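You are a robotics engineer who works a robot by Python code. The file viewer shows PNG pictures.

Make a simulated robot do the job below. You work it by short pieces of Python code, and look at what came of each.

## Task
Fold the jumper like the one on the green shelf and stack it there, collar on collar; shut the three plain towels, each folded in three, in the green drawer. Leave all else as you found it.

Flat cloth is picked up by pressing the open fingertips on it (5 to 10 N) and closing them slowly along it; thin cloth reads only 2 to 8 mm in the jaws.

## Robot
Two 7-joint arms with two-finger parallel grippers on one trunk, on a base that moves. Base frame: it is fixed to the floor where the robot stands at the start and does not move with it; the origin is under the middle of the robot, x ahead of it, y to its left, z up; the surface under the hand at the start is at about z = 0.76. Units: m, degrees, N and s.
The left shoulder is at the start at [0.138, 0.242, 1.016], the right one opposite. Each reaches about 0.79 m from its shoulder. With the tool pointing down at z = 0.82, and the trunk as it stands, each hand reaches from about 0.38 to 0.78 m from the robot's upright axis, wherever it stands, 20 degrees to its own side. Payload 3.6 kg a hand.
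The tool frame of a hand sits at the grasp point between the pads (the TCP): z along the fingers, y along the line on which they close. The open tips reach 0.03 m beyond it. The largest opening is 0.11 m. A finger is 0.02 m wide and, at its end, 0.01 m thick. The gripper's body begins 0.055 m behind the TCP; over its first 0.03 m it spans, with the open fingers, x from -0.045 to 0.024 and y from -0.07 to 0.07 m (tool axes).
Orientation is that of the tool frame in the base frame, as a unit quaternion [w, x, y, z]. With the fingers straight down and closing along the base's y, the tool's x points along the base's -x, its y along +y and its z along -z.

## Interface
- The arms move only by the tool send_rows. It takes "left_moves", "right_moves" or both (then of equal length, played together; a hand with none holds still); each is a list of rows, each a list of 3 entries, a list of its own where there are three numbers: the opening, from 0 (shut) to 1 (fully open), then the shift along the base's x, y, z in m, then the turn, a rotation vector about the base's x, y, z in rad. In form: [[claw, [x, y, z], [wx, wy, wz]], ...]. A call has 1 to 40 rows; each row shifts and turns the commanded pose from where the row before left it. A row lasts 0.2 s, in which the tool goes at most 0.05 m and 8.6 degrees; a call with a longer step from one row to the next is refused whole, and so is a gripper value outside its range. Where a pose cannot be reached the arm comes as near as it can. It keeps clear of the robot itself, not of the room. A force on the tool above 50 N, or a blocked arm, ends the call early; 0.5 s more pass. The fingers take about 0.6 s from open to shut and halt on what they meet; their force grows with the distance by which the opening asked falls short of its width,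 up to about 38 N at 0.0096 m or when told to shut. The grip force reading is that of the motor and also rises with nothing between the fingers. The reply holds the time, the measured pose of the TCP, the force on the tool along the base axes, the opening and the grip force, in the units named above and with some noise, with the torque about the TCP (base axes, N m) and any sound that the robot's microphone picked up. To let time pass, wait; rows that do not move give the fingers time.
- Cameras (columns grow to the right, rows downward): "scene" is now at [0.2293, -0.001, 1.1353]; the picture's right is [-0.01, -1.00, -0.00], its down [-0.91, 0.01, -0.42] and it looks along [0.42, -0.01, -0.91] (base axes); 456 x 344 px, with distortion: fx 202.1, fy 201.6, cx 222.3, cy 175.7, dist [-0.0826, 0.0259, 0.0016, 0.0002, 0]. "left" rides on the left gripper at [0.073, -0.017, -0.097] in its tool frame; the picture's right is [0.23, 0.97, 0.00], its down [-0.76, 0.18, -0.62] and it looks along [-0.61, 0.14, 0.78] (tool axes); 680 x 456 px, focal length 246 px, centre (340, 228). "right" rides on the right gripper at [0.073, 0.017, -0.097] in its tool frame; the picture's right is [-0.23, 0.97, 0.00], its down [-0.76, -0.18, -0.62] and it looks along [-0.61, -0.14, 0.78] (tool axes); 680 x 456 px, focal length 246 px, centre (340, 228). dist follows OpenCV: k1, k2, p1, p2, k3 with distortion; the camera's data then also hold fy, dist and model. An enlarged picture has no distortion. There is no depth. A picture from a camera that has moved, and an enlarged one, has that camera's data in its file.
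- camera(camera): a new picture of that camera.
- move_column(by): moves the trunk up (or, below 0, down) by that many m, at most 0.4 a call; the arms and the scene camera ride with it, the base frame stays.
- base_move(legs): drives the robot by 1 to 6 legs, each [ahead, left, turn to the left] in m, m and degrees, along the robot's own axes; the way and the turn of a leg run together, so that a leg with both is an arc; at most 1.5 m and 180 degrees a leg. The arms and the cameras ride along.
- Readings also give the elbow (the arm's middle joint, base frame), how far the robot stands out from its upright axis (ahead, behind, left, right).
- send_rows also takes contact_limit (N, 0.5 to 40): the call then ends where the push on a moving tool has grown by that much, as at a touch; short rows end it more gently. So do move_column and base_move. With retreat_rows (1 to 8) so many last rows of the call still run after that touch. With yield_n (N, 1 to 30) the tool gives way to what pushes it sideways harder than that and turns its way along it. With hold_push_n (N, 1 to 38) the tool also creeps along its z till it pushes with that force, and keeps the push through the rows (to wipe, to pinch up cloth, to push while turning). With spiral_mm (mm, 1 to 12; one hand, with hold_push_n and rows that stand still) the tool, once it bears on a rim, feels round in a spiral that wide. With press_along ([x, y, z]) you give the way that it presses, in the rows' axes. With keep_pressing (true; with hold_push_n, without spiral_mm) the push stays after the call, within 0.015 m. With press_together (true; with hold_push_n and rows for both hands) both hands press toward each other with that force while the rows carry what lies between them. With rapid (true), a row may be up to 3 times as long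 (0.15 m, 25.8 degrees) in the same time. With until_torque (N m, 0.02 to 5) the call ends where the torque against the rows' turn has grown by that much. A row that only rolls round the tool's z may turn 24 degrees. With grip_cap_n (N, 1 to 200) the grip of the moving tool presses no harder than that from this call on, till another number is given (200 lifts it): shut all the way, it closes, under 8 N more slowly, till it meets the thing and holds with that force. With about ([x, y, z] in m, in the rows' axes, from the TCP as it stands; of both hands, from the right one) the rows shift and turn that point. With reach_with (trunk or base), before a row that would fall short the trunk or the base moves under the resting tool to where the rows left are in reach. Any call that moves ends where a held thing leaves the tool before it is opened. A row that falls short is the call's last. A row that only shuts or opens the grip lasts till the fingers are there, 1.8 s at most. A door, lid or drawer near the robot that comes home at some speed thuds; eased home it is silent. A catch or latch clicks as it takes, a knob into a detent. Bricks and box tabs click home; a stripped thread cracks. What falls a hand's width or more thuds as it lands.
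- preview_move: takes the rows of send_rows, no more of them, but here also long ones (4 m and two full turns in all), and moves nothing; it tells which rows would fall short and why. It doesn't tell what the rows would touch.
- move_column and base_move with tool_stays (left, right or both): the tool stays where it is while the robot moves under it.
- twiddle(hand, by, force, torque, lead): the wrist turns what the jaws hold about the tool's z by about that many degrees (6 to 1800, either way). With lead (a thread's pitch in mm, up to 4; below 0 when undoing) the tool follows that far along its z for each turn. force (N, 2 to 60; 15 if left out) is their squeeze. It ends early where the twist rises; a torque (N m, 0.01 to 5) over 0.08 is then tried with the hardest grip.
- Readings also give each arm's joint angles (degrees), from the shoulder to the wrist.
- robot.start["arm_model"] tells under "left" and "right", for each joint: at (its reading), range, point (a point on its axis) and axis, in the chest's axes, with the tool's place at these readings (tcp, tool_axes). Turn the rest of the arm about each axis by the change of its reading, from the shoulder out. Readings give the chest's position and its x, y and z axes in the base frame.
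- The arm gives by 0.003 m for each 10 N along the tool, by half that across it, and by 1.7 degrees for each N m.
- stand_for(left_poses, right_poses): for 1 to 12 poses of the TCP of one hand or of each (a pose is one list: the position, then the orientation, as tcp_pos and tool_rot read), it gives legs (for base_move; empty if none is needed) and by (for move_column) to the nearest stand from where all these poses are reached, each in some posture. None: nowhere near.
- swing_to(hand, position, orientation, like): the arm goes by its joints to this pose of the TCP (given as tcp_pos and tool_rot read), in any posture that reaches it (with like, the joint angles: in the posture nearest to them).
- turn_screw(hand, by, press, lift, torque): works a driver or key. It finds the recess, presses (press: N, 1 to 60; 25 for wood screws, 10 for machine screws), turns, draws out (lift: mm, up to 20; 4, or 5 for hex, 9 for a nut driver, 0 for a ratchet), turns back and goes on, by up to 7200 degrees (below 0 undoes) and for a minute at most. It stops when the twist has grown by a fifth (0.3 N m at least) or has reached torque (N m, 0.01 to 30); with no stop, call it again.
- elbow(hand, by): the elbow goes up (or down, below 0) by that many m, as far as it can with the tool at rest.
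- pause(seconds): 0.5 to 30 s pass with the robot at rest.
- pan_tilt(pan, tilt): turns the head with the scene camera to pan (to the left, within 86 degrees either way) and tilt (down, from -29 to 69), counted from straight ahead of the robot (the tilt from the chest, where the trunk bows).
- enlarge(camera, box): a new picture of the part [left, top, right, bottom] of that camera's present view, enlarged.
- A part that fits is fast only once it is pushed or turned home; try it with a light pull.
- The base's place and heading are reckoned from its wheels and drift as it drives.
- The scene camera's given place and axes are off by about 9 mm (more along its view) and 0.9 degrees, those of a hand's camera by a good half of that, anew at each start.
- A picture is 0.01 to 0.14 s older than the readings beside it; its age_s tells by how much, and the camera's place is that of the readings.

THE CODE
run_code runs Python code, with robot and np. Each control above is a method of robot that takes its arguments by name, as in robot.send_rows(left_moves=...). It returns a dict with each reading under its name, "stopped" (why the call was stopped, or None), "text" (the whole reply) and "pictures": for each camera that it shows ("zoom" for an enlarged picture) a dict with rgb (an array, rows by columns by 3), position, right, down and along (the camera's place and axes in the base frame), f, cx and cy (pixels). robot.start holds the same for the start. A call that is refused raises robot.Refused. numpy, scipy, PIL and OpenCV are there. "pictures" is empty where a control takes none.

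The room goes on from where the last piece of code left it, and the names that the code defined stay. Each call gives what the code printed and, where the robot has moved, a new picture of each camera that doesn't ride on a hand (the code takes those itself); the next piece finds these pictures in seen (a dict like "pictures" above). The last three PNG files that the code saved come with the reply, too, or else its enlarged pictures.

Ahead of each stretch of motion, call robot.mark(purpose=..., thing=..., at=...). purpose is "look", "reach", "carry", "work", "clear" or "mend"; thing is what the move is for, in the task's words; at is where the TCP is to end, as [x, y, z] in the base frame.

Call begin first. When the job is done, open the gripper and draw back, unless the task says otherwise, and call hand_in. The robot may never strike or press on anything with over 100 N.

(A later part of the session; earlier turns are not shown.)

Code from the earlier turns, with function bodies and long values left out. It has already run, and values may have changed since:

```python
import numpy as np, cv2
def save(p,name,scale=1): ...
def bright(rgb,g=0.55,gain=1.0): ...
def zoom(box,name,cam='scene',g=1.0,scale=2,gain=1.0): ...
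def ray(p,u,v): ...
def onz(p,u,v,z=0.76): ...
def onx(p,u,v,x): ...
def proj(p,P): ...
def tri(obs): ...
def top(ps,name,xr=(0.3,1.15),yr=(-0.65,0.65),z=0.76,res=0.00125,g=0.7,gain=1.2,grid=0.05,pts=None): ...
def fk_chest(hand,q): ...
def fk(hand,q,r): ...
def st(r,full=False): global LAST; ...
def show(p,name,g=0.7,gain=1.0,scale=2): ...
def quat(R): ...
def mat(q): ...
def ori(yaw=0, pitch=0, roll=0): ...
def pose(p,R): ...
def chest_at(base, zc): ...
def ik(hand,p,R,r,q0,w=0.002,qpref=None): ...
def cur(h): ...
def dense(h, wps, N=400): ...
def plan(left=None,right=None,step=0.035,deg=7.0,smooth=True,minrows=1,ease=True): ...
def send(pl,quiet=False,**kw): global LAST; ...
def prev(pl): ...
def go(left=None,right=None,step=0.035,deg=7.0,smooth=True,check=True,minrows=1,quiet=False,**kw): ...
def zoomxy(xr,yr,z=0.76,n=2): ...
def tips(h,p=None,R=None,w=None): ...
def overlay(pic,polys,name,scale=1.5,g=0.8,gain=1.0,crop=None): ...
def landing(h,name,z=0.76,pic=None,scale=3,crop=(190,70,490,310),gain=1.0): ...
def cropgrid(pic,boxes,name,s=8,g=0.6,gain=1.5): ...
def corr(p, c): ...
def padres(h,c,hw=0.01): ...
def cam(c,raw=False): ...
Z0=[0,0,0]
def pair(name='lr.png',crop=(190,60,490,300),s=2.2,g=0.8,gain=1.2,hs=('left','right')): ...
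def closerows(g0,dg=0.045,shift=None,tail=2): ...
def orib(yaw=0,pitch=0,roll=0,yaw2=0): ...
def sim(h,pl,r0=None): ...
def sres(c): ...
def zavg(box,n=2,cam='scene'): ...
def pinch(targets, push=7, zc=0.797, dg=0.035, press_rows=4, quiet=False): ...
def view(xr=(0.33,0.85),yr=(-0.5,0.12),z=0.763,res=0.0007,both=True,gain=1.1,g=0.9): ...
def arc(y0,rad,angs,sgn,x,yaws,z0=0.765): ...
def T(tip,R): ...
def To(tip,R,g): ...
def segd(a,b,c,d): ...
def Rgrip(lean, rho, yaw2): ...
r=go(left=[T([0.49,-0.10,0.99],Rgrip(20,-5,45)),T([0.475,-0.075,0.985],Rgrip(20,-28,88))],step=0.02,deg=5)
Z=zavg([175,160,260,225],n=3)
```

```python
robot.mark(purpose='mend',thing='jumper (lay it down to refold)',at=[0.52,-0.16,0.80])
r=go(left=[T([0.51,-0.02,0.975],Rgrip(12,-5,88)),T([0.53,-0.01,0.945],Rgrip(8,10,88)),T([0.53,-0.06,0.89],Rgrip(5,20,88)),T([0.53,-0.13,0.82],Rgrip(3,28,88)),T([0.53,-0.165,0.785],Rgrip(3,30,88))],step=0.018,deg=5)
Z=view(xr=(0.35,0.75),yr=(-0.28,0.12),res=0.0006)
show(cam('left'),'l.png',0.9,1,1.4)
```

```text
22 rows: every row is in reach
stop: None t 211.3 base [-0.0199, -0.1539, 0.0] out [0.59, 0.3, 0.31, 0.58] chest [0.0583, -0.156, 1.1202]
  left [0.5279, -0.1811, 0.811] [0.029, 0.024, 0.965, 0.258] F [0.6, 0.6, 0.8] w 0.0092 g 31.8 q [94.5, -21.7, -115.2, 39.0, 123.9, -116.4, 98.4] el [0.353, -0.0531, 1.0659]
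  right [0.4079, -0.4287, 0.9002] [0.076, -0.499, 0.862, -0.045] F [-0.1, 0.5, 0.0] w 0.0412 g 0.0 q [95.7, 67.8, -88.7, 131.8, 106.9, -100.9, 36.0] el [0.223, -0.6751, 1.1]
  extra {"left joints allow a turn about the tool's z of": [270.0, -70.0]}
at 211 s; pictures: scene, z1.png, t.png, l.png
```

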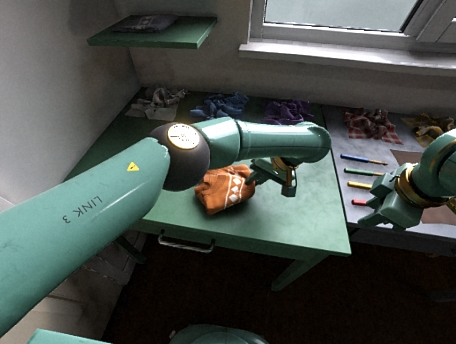

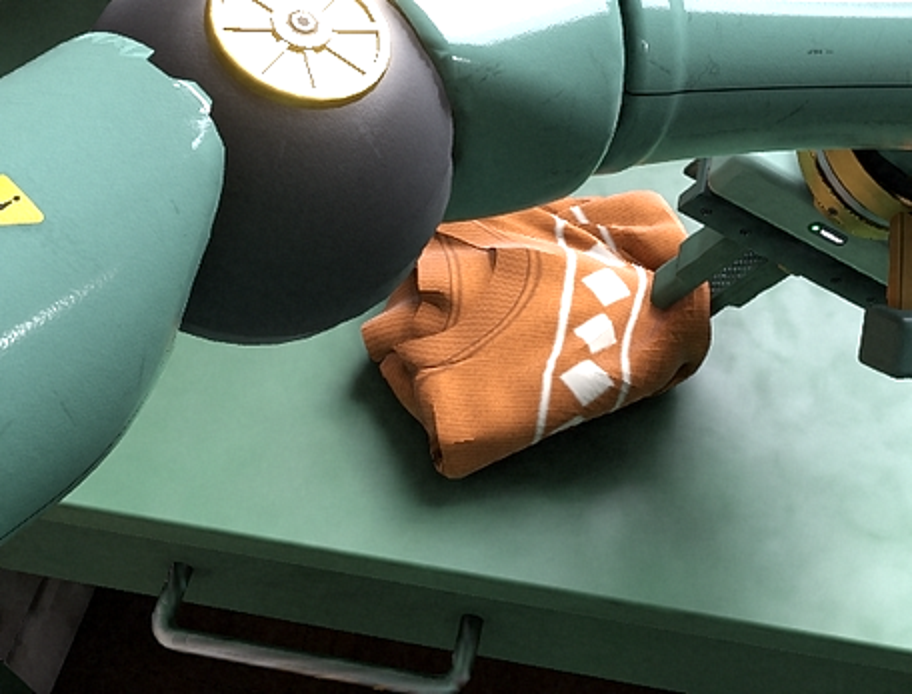

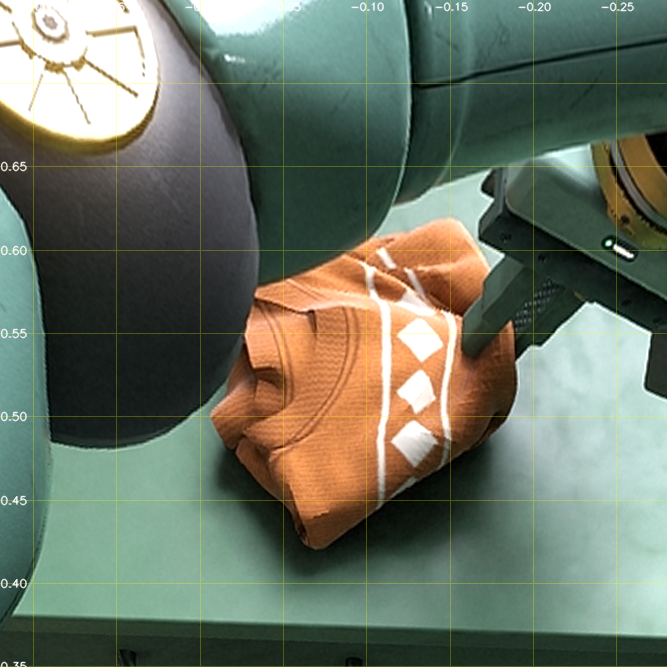

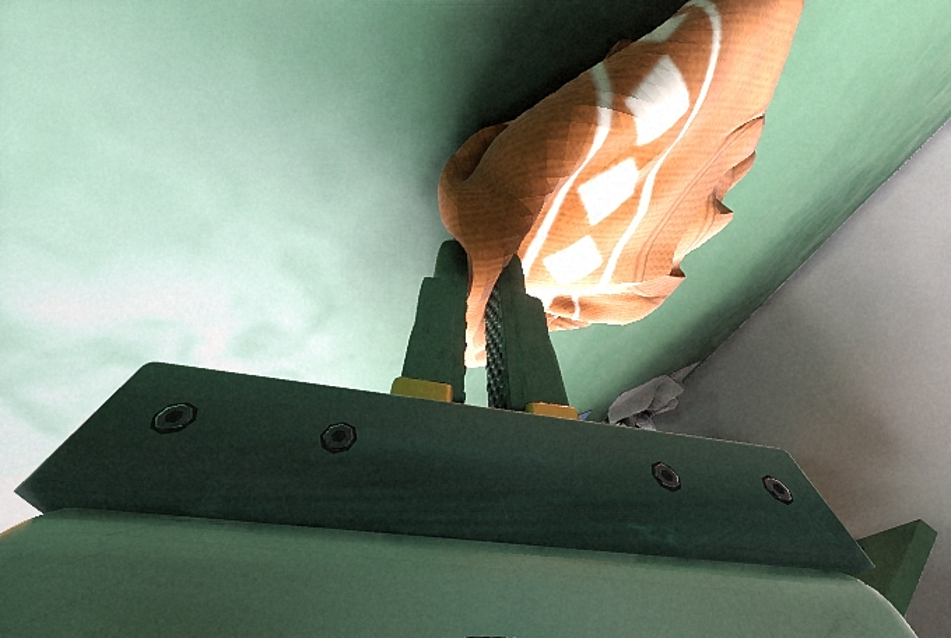

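```python
robot.mark(purpose='clear',thing='jumper',at=[0.48,0.10,0.90])
r=go(left=[(None,None,0.3)],minrows=3,quiet=True,check=False)
r=go(left=[To([0.53,-0.18,0.83],Rgrip(3,22,88),0.32),To([0.51,-0.08,0.87],Rgrip(0,5,75),0.36),To([0.50,0.07,0.87],Rgrip(0,-5,50),0.38)],step=0.03)
r=robot.base_move(legs=[[0.10,0,0]]); st(r)
Z=view(xr=(0.36,0.70),yr=(-0.25,0.07),res=0.0005)
show(cam('left'),'l.png',0.9,1,1.4)
```

```text
12 rows: every row is in reach
stop: None t 215.3 base [-0.0199, -0.154, 0.0] out [0.59, 0.3, 0.51, 0.58] chest [0.0583, -0.1559, 1.1202]
  left [0.5018, 0.0715, 0.9009] [-0.019, 0.342, 0.938, -0.043] F [0.1, 0.1, 0.0] w 0.0423 g 0.0 q [98.0, 46.3, -88.7, 98.1, 125.8, -106.3, 45.1] el [0.3119, 0.2921, 1.099]
  right [0.4078, -0.4287, 0.9002] [0.076, -0.499, 0.862, -0.045] F [0.0, 0.3, 0.1] w 0.0412 g 0.0 q [95.7, 67.8, -88.7, 131.8, 106.9, -100.9, 36.0] el [0.223, -0.6751, 1.1]
  extra {"left joints allow a turn about the tool's z of": [250.0, -150.0]}
stop: None t 217.2 base [0.0778, -0.1513, -0.0] out [0.59, 0.32, 0.51, 0.58] chest [0.158, -0.1556, 1.1206]
  left [0.6011, 0.0727, 0.9008] [-0.018, 0.342, 0.939, -0.043] F [0.5, 0.3, 0.2] w 0.0423 g 0.0 q [98.0, 46.3, -88.8, 98.1, 125.8, -106.4, 45.1] el [0.4111, 0.2929, 1.0992]
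  right [0.5077, -0.4283, 0.9005] [0.075, -0.5, 0.862, -0.045] F [0.1, 0.0, 0.0] w 0.0412 g 0.0 q [95.7, 67.8, -88.7, 131.8, 106.9, -101.0, 36.0] el [0.3228, -0.6751, 1.1]
at 217 s; pictures: scene, z1.png, t.png, l.png
```

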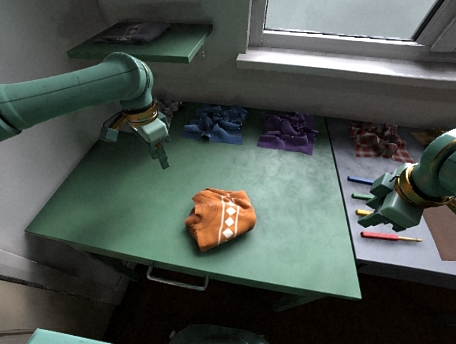

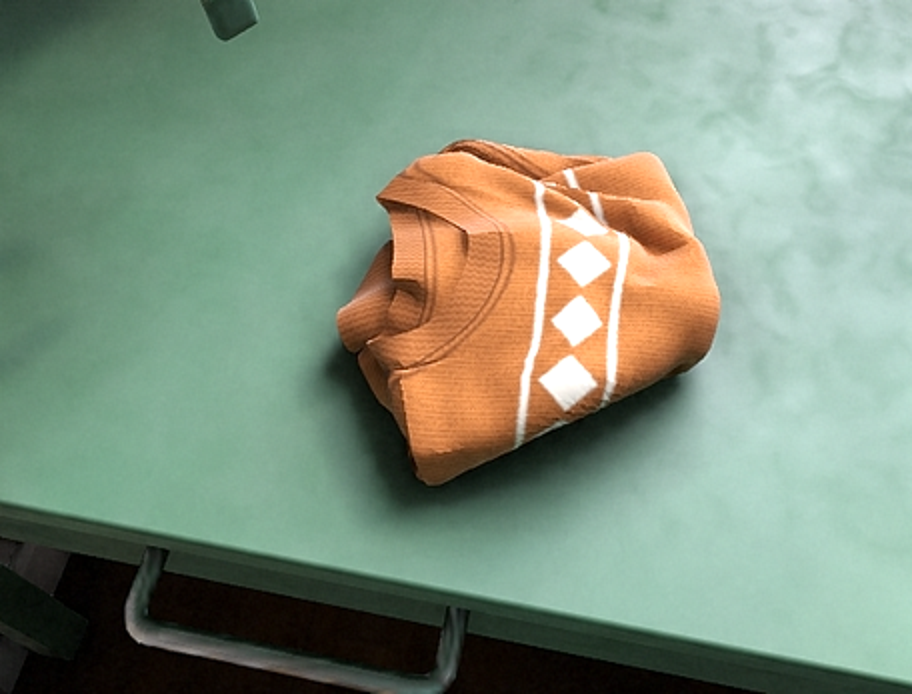

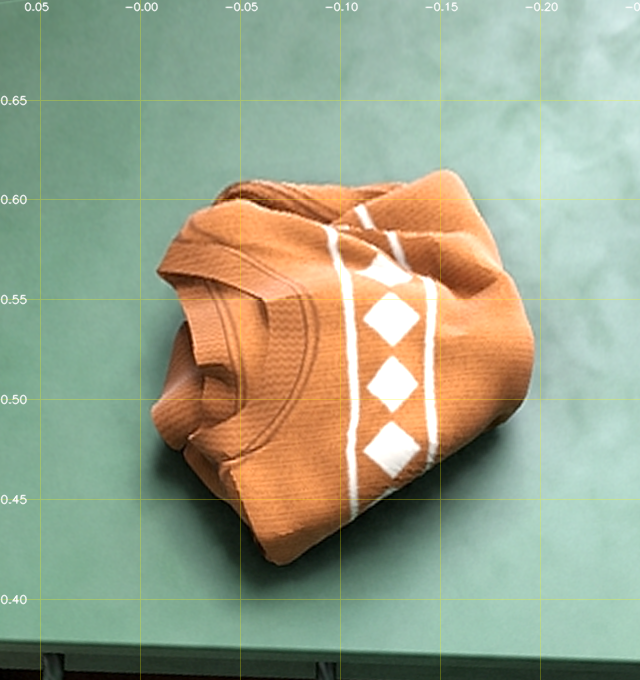

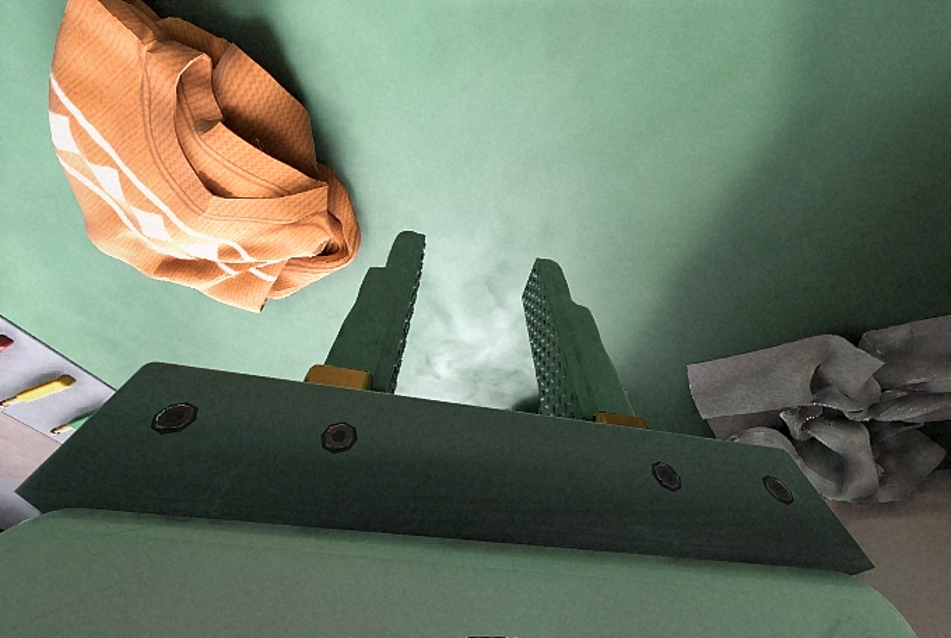

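```python
robot.mark(purpose='mend',thing='jumper (turn it on the table)',at=[0.59,-0.115,0.80])
r=go(left=[([0.55,-0.05,0.875],orib(-10),0.7),([0.522,-0.112,0.845],orib(0),0.75),([0.522,-0.112,0.815],orib(0),0.75)],step=0.025,quiet=True)
r=send({'left_moves':[[0.75,Z0,Z0]]*7},hold_push_n=3.5)
p,_,_=cur('left')
r=go(left=[([0.545,-0.113,p[2]],orib(-30),0.75)],deg=4,hold_push_n=3.5)
Z=zoomxy((0.4,0.7),(-0.25,0.03)); show(Z,'z1.png',0.9,1.1)
show(cam('left'),'l.png',0.9,1,1.4)
```

```text
11 rows: every row is in reach
stop: None t 221.6 base [0.0777, -0.1513, -0.0] out [0.5, 0.32, 0.38, 0.58] chest [0.1579, -0.1557, 1.1205]
  left [0.5223, -0.1126, 0.813] [0.0, 0.002, 1.0, 0.003] F [-0.1, 0.3, 2.0] w 0.0804 g 0.1 q [96.4, 19.1, -104.1, 104.2, 107.3, -90.9, 113.4] el [0.477, 0.1629, 1.0779]
  right [0.5075, -0.4285, 0.9004] [0.075, -0.5, 0.862, -0.045] F [0.0, 0.2, 0.0] w 0.0412 g 0.1 q [95.7, 67.8, -88.7, 131.8, 106.9, -100.9, 36.0] el [0.3228, -0.6751, 1.1]
  extra {'left_mean force': [0.17, 0.02, 1.83], 'right_mean force': [0.09, 0.32, -0.06], "left joints allow a turn about the tool's z of": [310.0, -60.0]}
9 rows: every row is in reach
stop: None t 223.9 base [0.0777, -0.1513, -0.0] out [0.52, 0.32, 0.37, 0.58] chest [0.158, -0.1558, 1.1205]
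  left [0.5449, -0.1131, 0.8087] [-0.004, 0.255, 0.967, -0.003] F [-0.1, 0.1, 1.1] w 0.0804 g 0.2 q [93.2, 18.9, -100.3, 98.5, 107.8, -93.6, 79.7] el [0.475, 0.1611, 1.063]
  right [0.5076, -0.4285, 0.9003] [0.075, -0.5, 0.862, -0.045] F [0.0, 0.3, -0.1] w 0.0412 g 0.1 q [95.7, 67.8, -88.7, 131.8, 106.9, -100.9, 36.0] el [0.3228, -0.6751, 1.1]
  extra {"left joints allow a turn about the tool's z of": [260.0, -120.0]}
at 224 s; pictures: scene, z1.png, l.png
```

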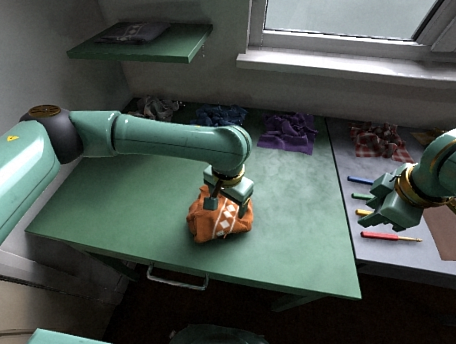

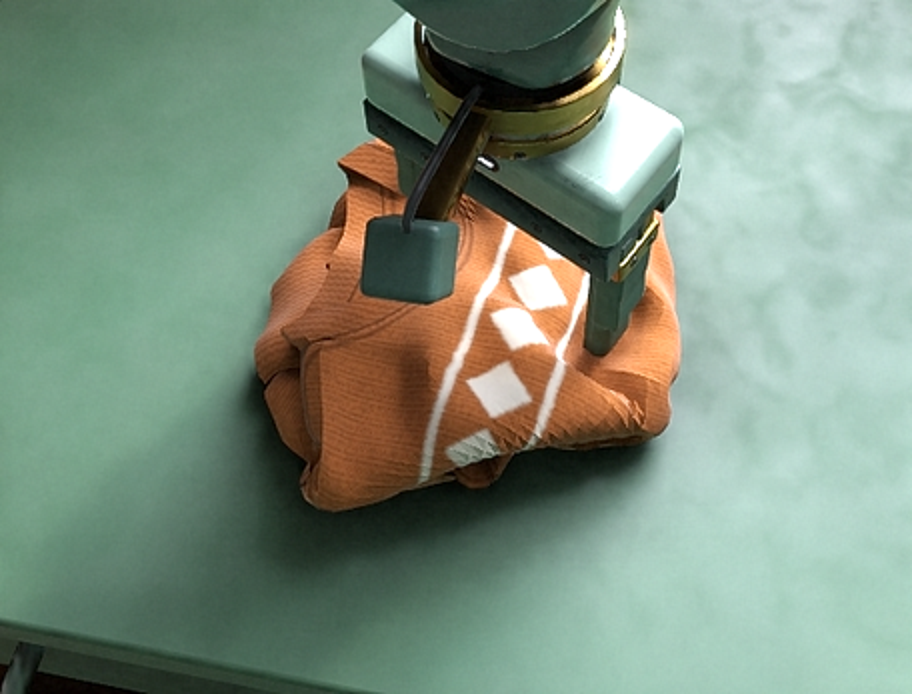

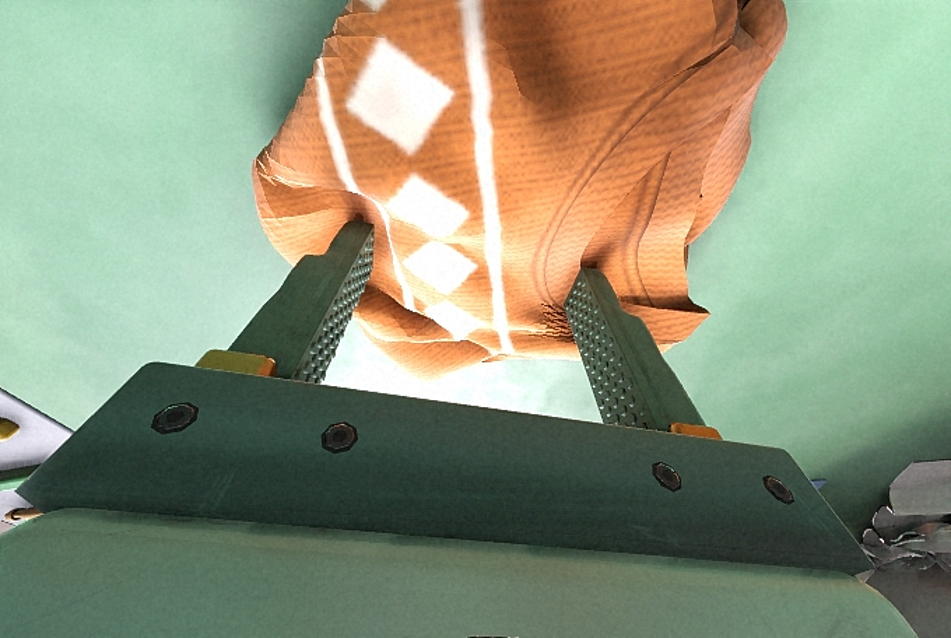

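```python
r=send({'left_moves':[[0.75,Z0,Z0]]*6},hold_push_n=7)
p,_,_=cur('left')
r=go(left=[([0.59,-0.113,p[2]],orib(-100),0.75)],deg=5,hold_push_n=7)
Z=zoomxy((0.42,0.72),(-0.27,0.03)); show(Z,'z1.png',0.9,1.1)
show(cam('left'),'l.png',0.9,1,1.4)
```

```text
stop: None t 225.3 base [0.0777, -0.1513, -0.0] out [0.52, 0.32, 0.37, 0.58] chest [0.1578, -0.1557, 1.1205]
  left [0.5444, -0.1129, 0.8032] [-0.005, 0.255, 0.967, -0.003] F [0.0, 0.0, 3.5] w 0.0804 g 0.1 q [92.5, 18.8, -100.5, 98.1, 107.0, -93.0, 79.4] el [0.4749, 0.161, 1.0591]
  right [0.5074, -0.4284, 0.9004] [0.075, -0.5, 0.862, -0.045] F [0.0, 0.3, -0.1] w 0.0412 g 0.0 q [95.7, 67.8, -88.7, 131.8, 106.9, -100.9, 36.0] el [0.3228, -0.6751, 1.1]
  extra {'left_mean force': [-0.03, -0.14, 2.07], 'right_mean force': [0.01, 0.38, -0.02], "left joints allow a turn about the tool's z of": [260.0, -120.0]}
16 rows: every row is in reach
stop: None t 229.2 base [0.0777, -0.1513, -0.0] out [0.57, 0.32, 0.36, 0.58] chest [0.1574, -0.1561, 1.1204]
  left [0.5893, -0.113, 0.8002] [0.001, 0.766, 0.643, -0.005] F [-1.5, -0.7, 7.3] w 0.0804 g 0.3 q [86.7, 16.7, -91.9, 86.8, 106.4, -99.3, 1.5] el [0.4711, 0.1488, 1.0329]
  right [0.5071, -0.4287, 0.9002] [0.076, -0.5, 0.862, -0.045] F [-0.3, 0.5, 0.0] w 0.0412 g 0.1 q [95.7, 67.8, -88.7, 131.8, 106.9, -100.9, 36.0] el [0.3228, -0.6751, 1.1]
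  extra {"left joints allow a turn about the tool's z of": [180.0, -200.0]}
at 229 s; pictures: scene, z1.png, l.png
```

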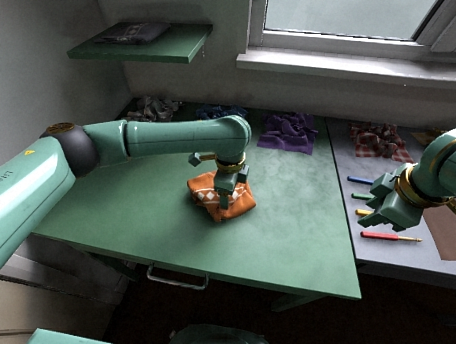

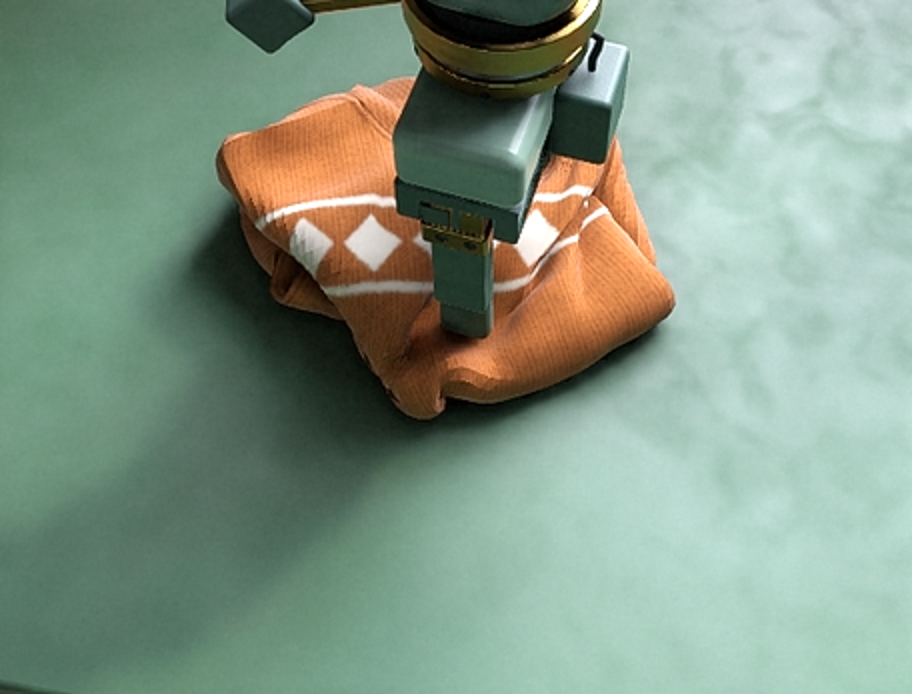

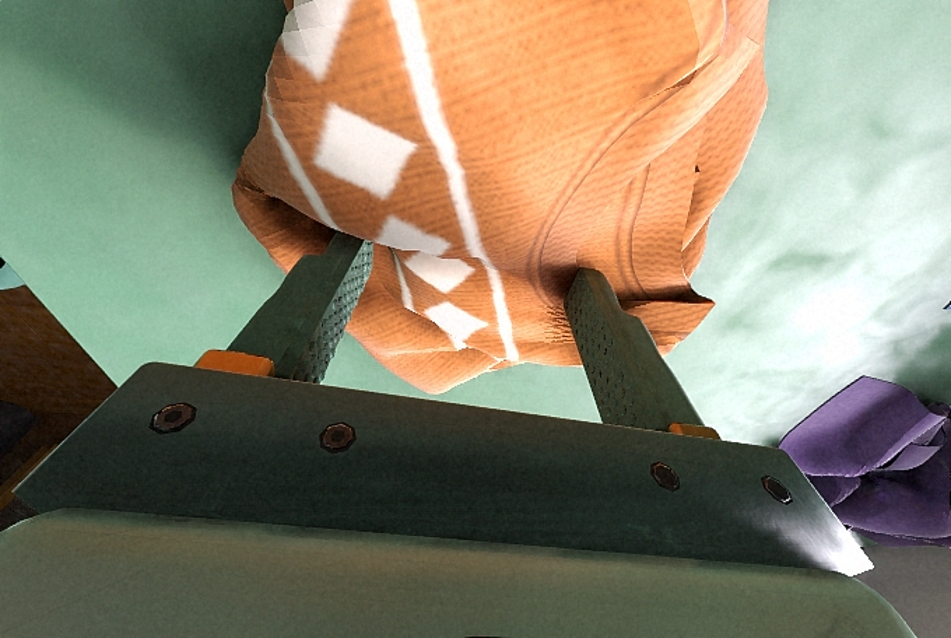

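```python
robot.mark(purpose='mend',thing='jumper (reach for the shoulders)',at=[0.62,0.02,0.87])
r=go(left=[([0.589,-0.113,0.845],None,0.75),([0.60,-0.05,0.885],orib(-90),0.5),([0.62,0.035,0.885],orib(-85),0.35)],
     right=[([0.52,-0.41,0.90],orib(65,8),0.38),([0.57,-0.35,0.895],orib(75,4),0.35),([0.62,-0.29,0.885],orib(80),0.35)],step=0.03)
Z=view(xr=(0.48,0.74),yr=(-0.25,0.03),res=0.0004,z=0.785)
pair(crop=(0,0,680,456),s=1,gain=1)
```

```text
9 rows: every row is in reach
stop: None t 232.2 base [0.0777, -0.1513, -0.0] out [0.6, 0.32, 0.48, 0.44] chest [0.158, -0.1554, 1.1204]
  left [0.6202, 0.0354, 0.8815] [0.001, 0.678, 0.735, 0.003] F [0.2, 0.2, 0.2] w 0.0375 g 0.0 q [96.4, 38.6, -89.6, 95.3, 117.9, -105.3, 4.6] el [0.436, 0.2591, 1.089]
  right [0.6204, -0.2895, 0.8851] [-0.001, -0.644, 0.765, -0.001] F [0.2, 0.6, 0.4] w 0.0384 g 0.1 q [96.0, 30.7, -88.5, 92.7, 118.8, -107.6, 16.4] el [0.4599, -0.5301, 1.086]
  extra {"left joints allow a turn about the tool's z of": [200.0, -190.0], "right joints allow a turn about the tool's z of": [190.0, -210.0]}
at 232 s; pictures: scene, z1.png, t.png, lr.png
```

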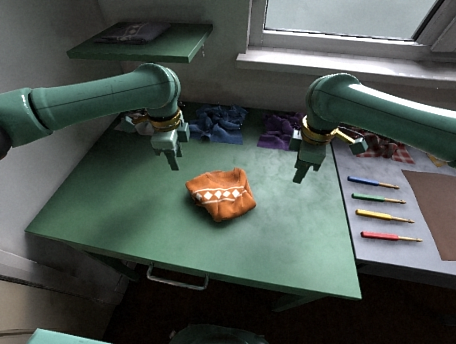

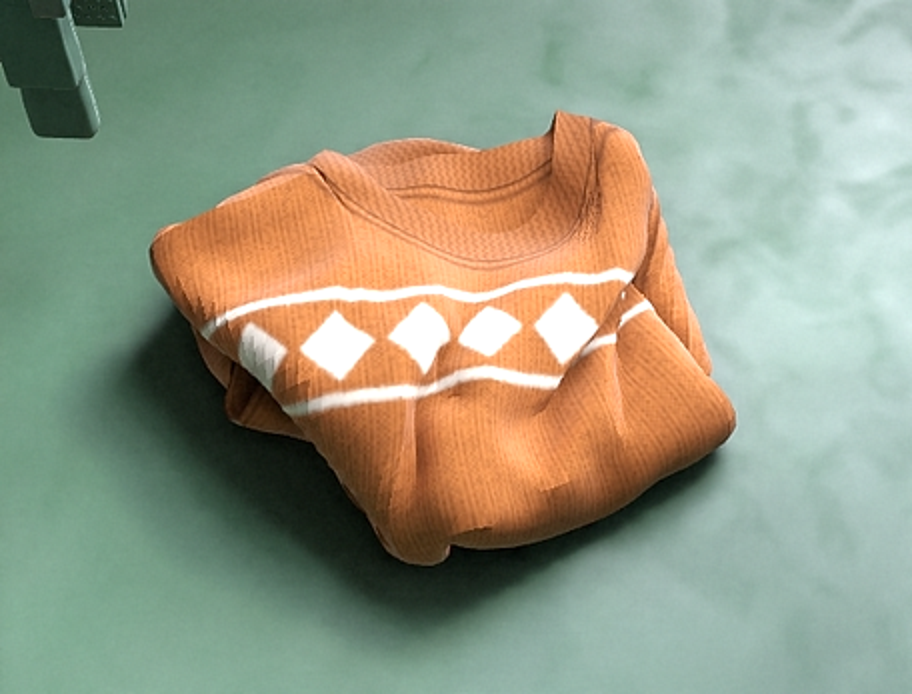

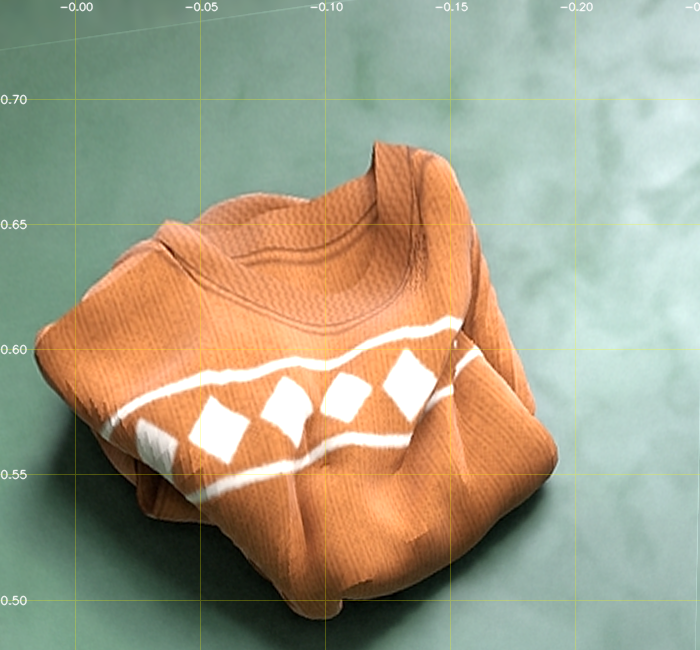

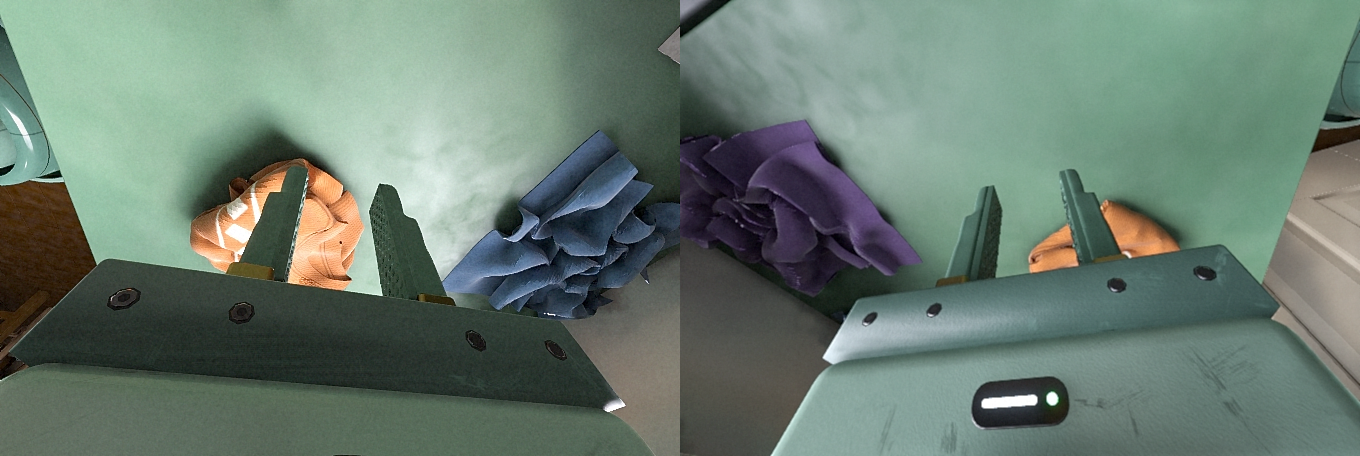

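```python
Zs=Z
r=go(left=[([0.605,0.015,0.858],orib(-55,0,-5),0.33)],right=[([0.655,-0.165,0.858],orib(75,0,8),0.33)],step=0.025)
L=cam('left');R=cam('right'); show(L,'l.png',0.9,1,1.6); show(R,'r.png',0.9,1,1.6); show(Zs,'z1.png',0.9,1.1)
```

```text
7 rows: every row is in reach
stop: None t 234.2 base [0.0777, -0.1513, -0.0] out [0.64, 0.32, 0.48, 0.34] chest [0.1581, -0.1554, 1.1204]
  left [0.6053, 0.0154, 0.8579] [0.02, 0.46, 0.887, -0.037] F [0.1, 0.2, -0.1] w 0.0375 g 0.0 q [94.8, 39.2, -92.2, 98.2, 114.6, -95.6, 33.0] el [0.4328, 0.2619, 1.0809]
  right [0.6552, -0.1649, 0.8577] [0.041, -0.607, 0.792, 0.055] F [0.1, 0.3, -0.1] w 0.0384 g 0.0 q [91.2, 10.6, -85.3, 70.3, 113.1, -98.6, 14.5] el [0.4841, -0.4249, 1.058]
  extra {"left joints allow a turn about the tool's z of": [230.0, -160.0], "right joints allow a turn about the tool's z of": [190.0, -190.0]}
at 234 s; pictures: scene, l.png, r.png, z1.png
```

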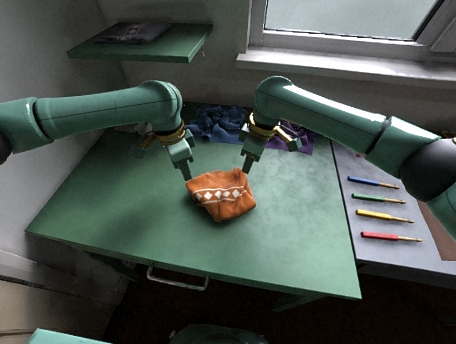

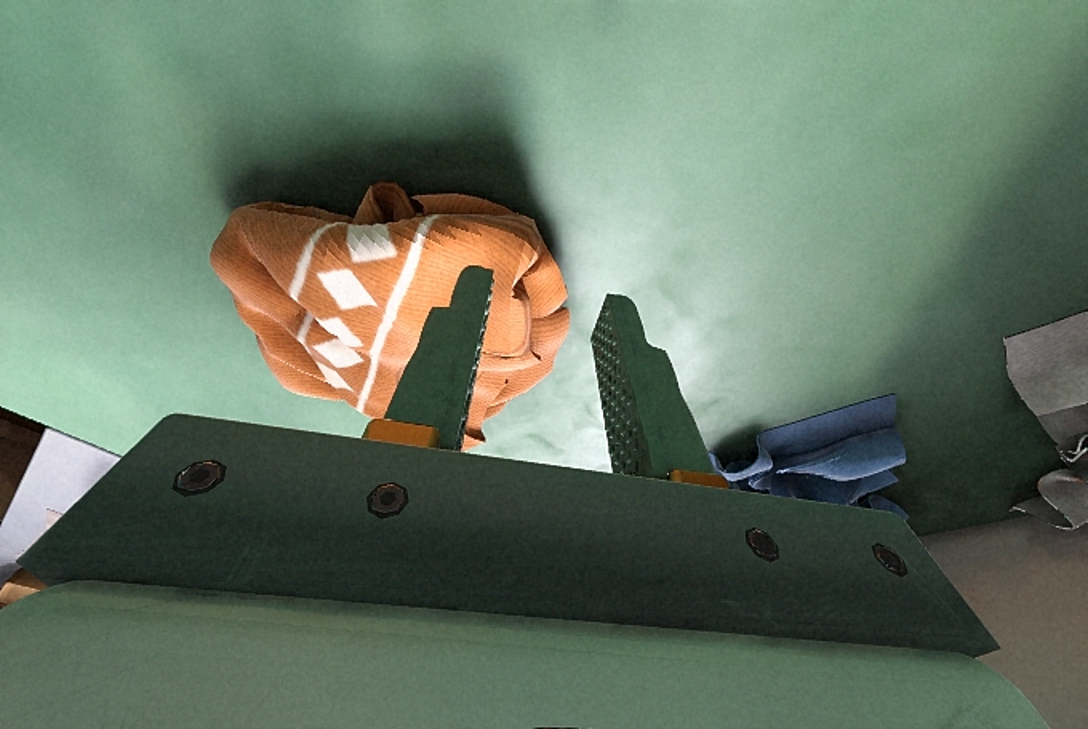

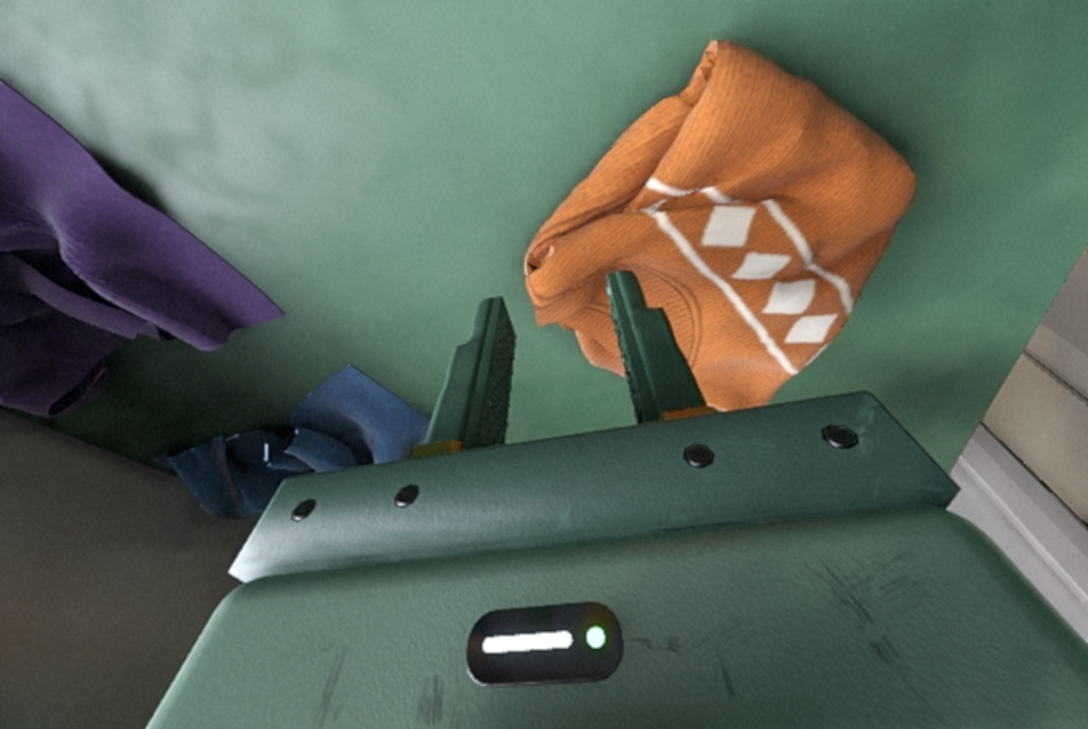

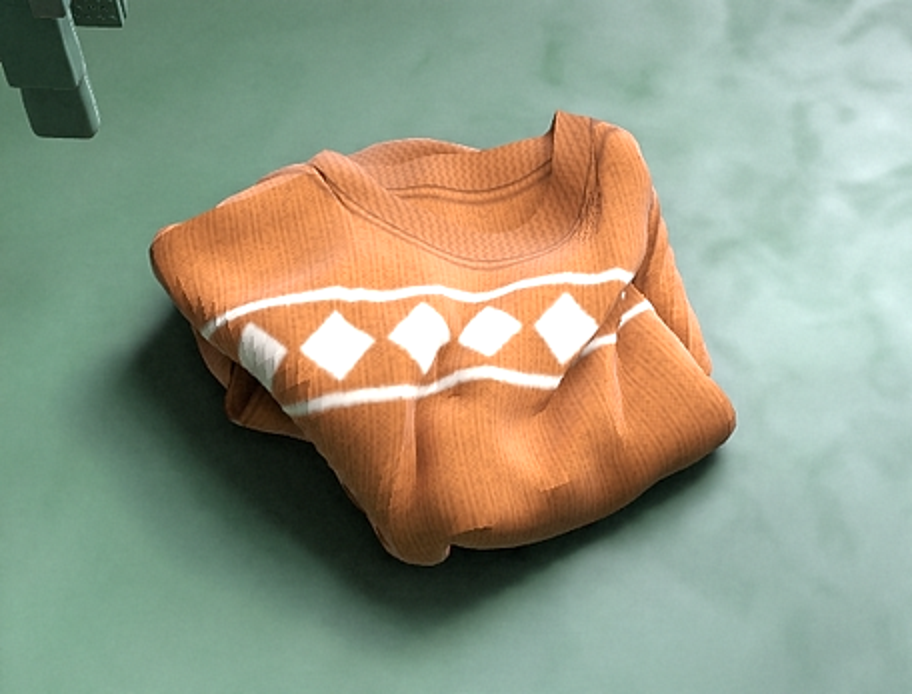

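```python
for nm,a,b in [('L band end',(433,217),(205,333)),('L corner',(532,222),(153,245)),('L collar tip',(538,365),(326,150)),('L diamond',(347,288),(336,345))]:
    print(nm,tri([(L,a[0]/1.6,a[1]/1.6),(Zs,b[0]/2,b[1]/2)]))
for nm,a,b in [('R collar tip',(539,324),(558,111)),('R shoulder',(530,275),(622,128)),('R band',(648,211),(633,275)),('R diamond',(728,226),(567,327))]:
    print(nm,tri([(R,a[0]/1.6,a[1]/1.6),(Zs,b[0]/2,b[1]/2)]))
```

```text
L band end (array([ 0.563, -0.013,  0.789]), [0.0003, 0.0003])
L corner (array([0.593, 0.014, 0.79 ]), [0.0031, 0.0031])
L collar tip (array([ 0.651, -0.037,  0.785]), [0.0004, 0.0004])
L diamond (array([ 0.557, -0.06 ,  0.801]), [0.0006, 0.0006])
R collar tip (array([ 0.682, -0.122,  0.783]), [0.0018, 0.0018])
R shoulder (array([ 0.673, -0.149,  0.784]), [0.005, 0.005])
R band (array([ 0.61 , -0.156,  0.786]), [0.0008, 0.0008])
R diamond (array([ 0.581, -0.135,  0.792]), [0.0006, 0.0006])
at 234 s; pictures: none, as the robot has not moved
```

```python
RL=orib(-45,0,-8); RR=orib(85,0,8)
def closepos(d,n=8):
    pl={}
    for h,(g0,sh) in d.items():
        gs=list(np.linspace(g0,0.11,n)[1:])+[0.0]; gp=g0; rows=[]
        for g in gs:
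            rows.append([float(g),[float(v) for v in np.array(sh)*(gp-g)/g0],Z0]); gp=g
        rows.append([0.0,Z0,Z0]); pl[h+'_moves']=rows
    return pl
r=go(left=[To([0.598,0.0,0.81],RL,0.38),To([0.598,0.0,0.773],RL,0.38)],right=[To([0.663,-0.139,0.81],RR,0.38),To([0.663,-0.139,0.771],RR,0.38)],step=0.012)
pair(name='a.png')
r=send(closepos({'left':(0.38,[-0.006,-0.006,0]),'right':(0.38,[-0.008,0,0])}))
pair()
```

```text
7 rows: every row is in reach
stop: None t 236.2 base [0.0777, -0.1513, -0.0] out [0.64, 0.32, 0.48, 0.31] chest [0.1578, -0.1553, 1.1204]
  left [0.5974, 0.004, 0.8033] [0.026, 0.384, 0.92, -0.067] F [0.1, 0.1, 0.9] w 0.0406 g 0.1 q [87.7, 38.6, -92.6, 96.6, 107.0, -86.6, 38.0] el [0.428, 0.259, 1.0493]
  right [0.6632, -0.1432, 0.8016] [0.049, -0.673, 0.736, 0.053] F [0.0, 0.4, 1.2] w 0.0412 g 0.3 q [84.8, 4.3, -84.3, 59.6, 105.4, -93.4, -2.1] el [0.4771, -0.3901, 1.025]
  extra {"left joints allow a turn about the tool's z of": [210.0, -140.0], "right joints allow a turn about the tool's z of": [180.0, -170.0]}
stop: None t 253.9 base [0.0777, -0.1513, -0.0] out [0.64, 0.32, 0.48, 0.31] chest [0.1577, -0.1553, 1.1204]
  left [0.5922, -0.0015, 0.8031] [0.028, 0.38, 0.922, -0.068] F [0.3, -0.6, 0.9] w 0.0042 g 9.5 q [87.7, 38.4, -92.8, 97.9, 106.2, -86.3, 40.0] el [0.4291, 0.2578, 1.0491]
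  right [0.6548, -0.1431, 0.8017] [0.049, -0.672, 0.737, 0.055] F [-0.3, 1.3, 2.0] w 0.0039 g 37.5 q [84.5, 5.6, -84.5, 62.8, 105.2, -93.3, -0.1] el [0.4771, -0.3969, 1.0231]
  extra {"left joints allow a turn about the tool's z of": [210.0, -150.0], "right joints allow a turn about the tool's z of": [200.0, -170.0]}
at 254 s; pictures: scene, a.png, lr.png
```

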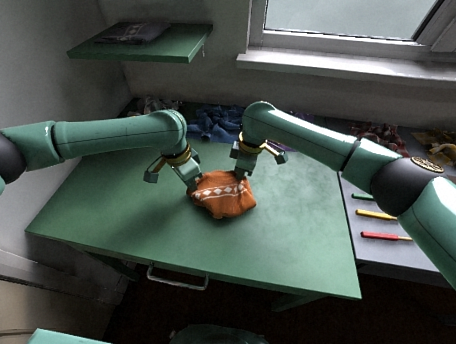

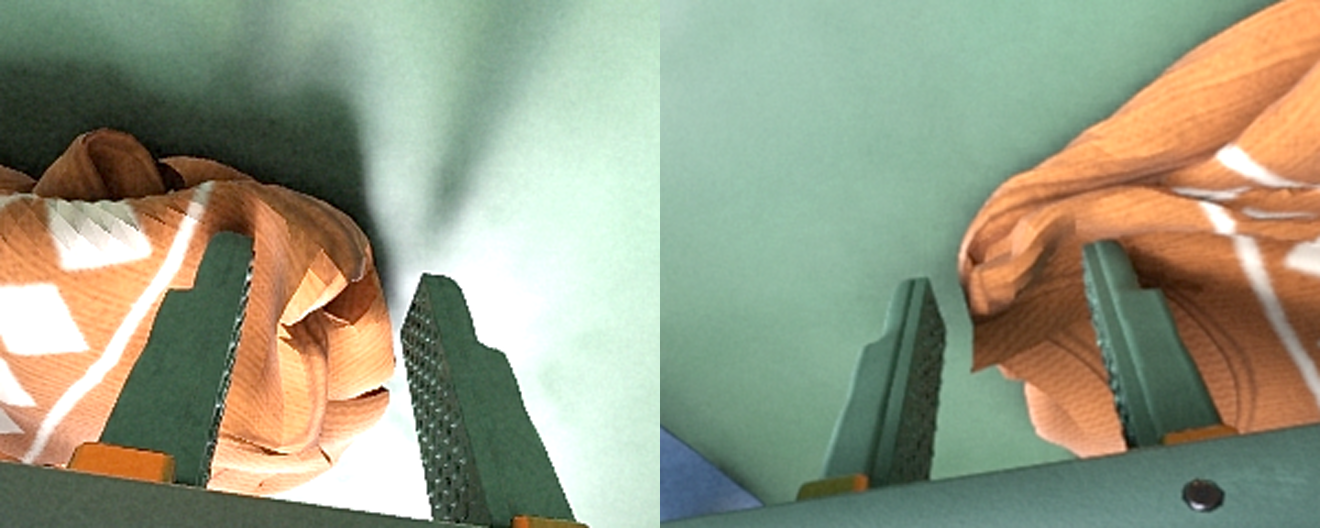

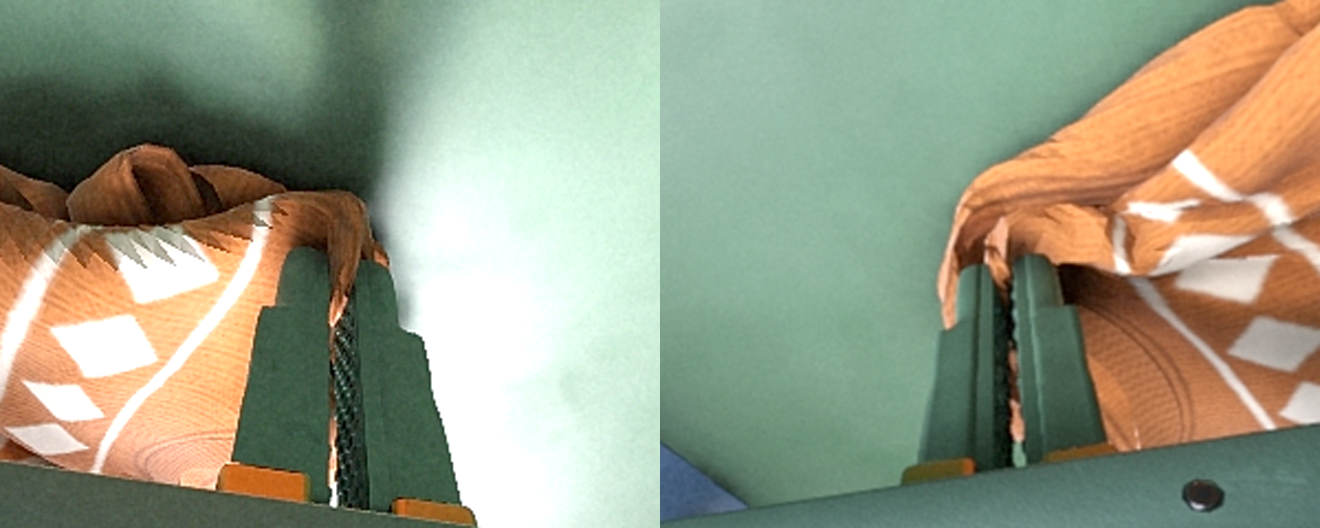

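```python
robot.mark(purpose='mend',thing='jumper (lift it by the shoulders so it falls open)',at=[0.66,-0.2,1.15])
r=go(left=[T([0.60,-0.005,0.81],orib(-55,0,-8)),T([0.62,-0.025,0.95],orib(-85,15,-6)),T([0.67,-0.045,1.135],orib(-92,40,-4))],
     right=[T([0.65,-0.145,0.81],orib(88,0,8)),T([0.63,-0.178,0.95],orib(92,15,6)),T([0.67,-0.20,1.135],orib(92,40,4))],step=0.025,deg=5)
r=robot.pan_tilt(pan=3,tilt=42)
Z=zavg([140,0,320,210],n=3); show(Z,'z1.png',0.7,2.0)
pair(crop=(0,0,680,456),s=1,gain=1.2)
```

```text
18 rows: every row is in reach
stop: None t 258.2 base [0.0777, -0.1513, -0.0] out [0.6, 0.32, 0.44, 0.39] chest [0.1581, -0.1554, 1.1203]
  left [0.6507, -0.0444, 1.1583] [0.259, 0.67, 0.659, 0.225] F [0.2, -1.2, -0.2] w 0.0042 g 8.6 q [122.6, 31.6, -80.1, 103.8, 110.1, -109.9, 15.6] el [0.4369, 0.2259, 1.2179]
  right [0.6517, -0.2018, 1.1578] [-0.26, 0.668, -0.66, 0.226] F [-0.2, 1.8, -0.4] w 0.0034 g 38.2 q [122.4, 21.1, -80.1, 97.9, 109.3, -112.6, 21.9] el [0.459, -0.4809, 1.2251]
  extra {"left joints allow a turn about the tool's z of": [210.0, -160.0], "right joints allow a turn about the tool's z of": [160.0, -210.0]}
at 261 s; pictures: scene, z1.png, lr.png
```

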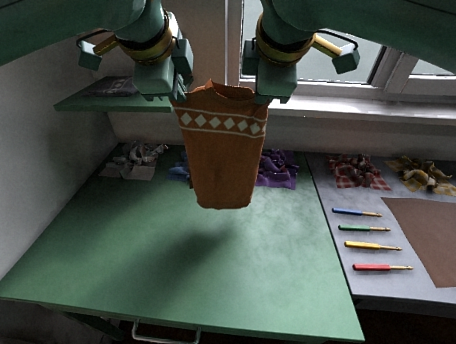

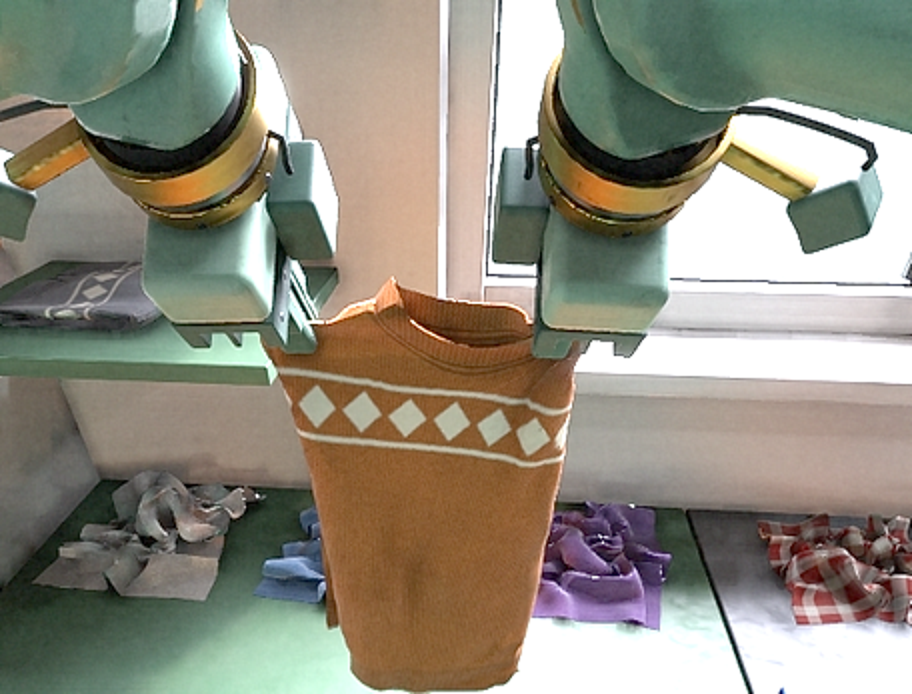

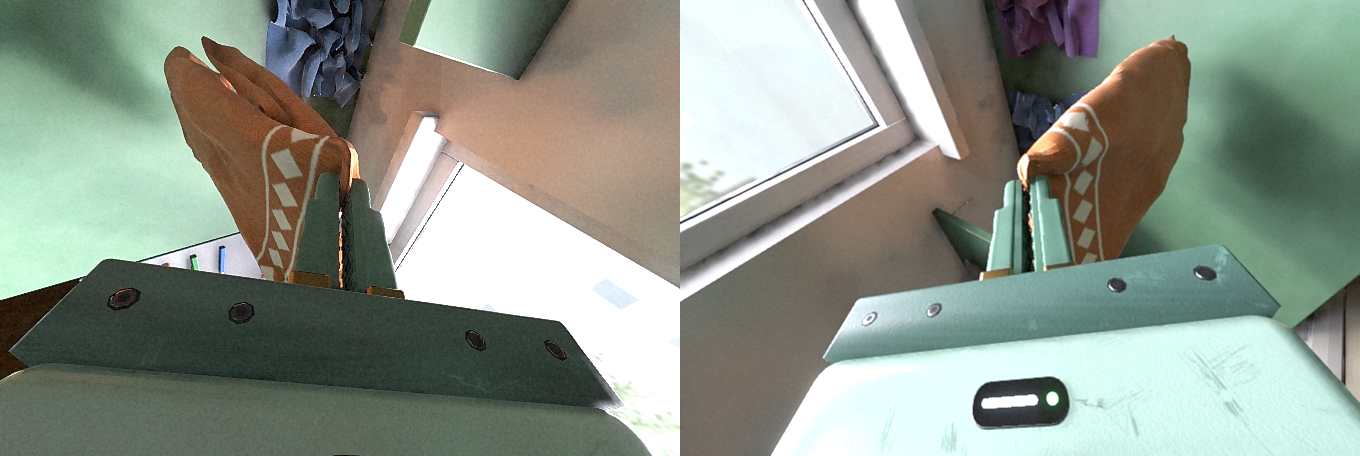

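```python
Z=zavg([160,70,290,220],n=3); show(Z,'z1.png',0.7,2.0)
Zl=zavg([120,0,400,260],n=2,cam='left'); show(Zl,'l.png',0.7,1.6,1.5)
Zr=zavg([300,0,580,260],n=2,cam='right'); show(Zr,'r.png',0.7,1.6,1.5)
S=cam('scene')
for uv in [(196,206),(249,206),(181,130),(266,137),(211,79)]: print(uv,onx(S,*uv,0.672))
```

```text
(196, 206) [ 0.672 -0.044  0.799]
(249, 206) [ 0.672 -0.205  0.811]
(181, 130) [ 0.672 -0.034  1.06 ]
(266, 137) [ 0.672 -0.223  1.048]
(211, 79) [ 0.672 -0.106  1.169]
at 261 s; pictures: z1.png, l.png, r.png
```

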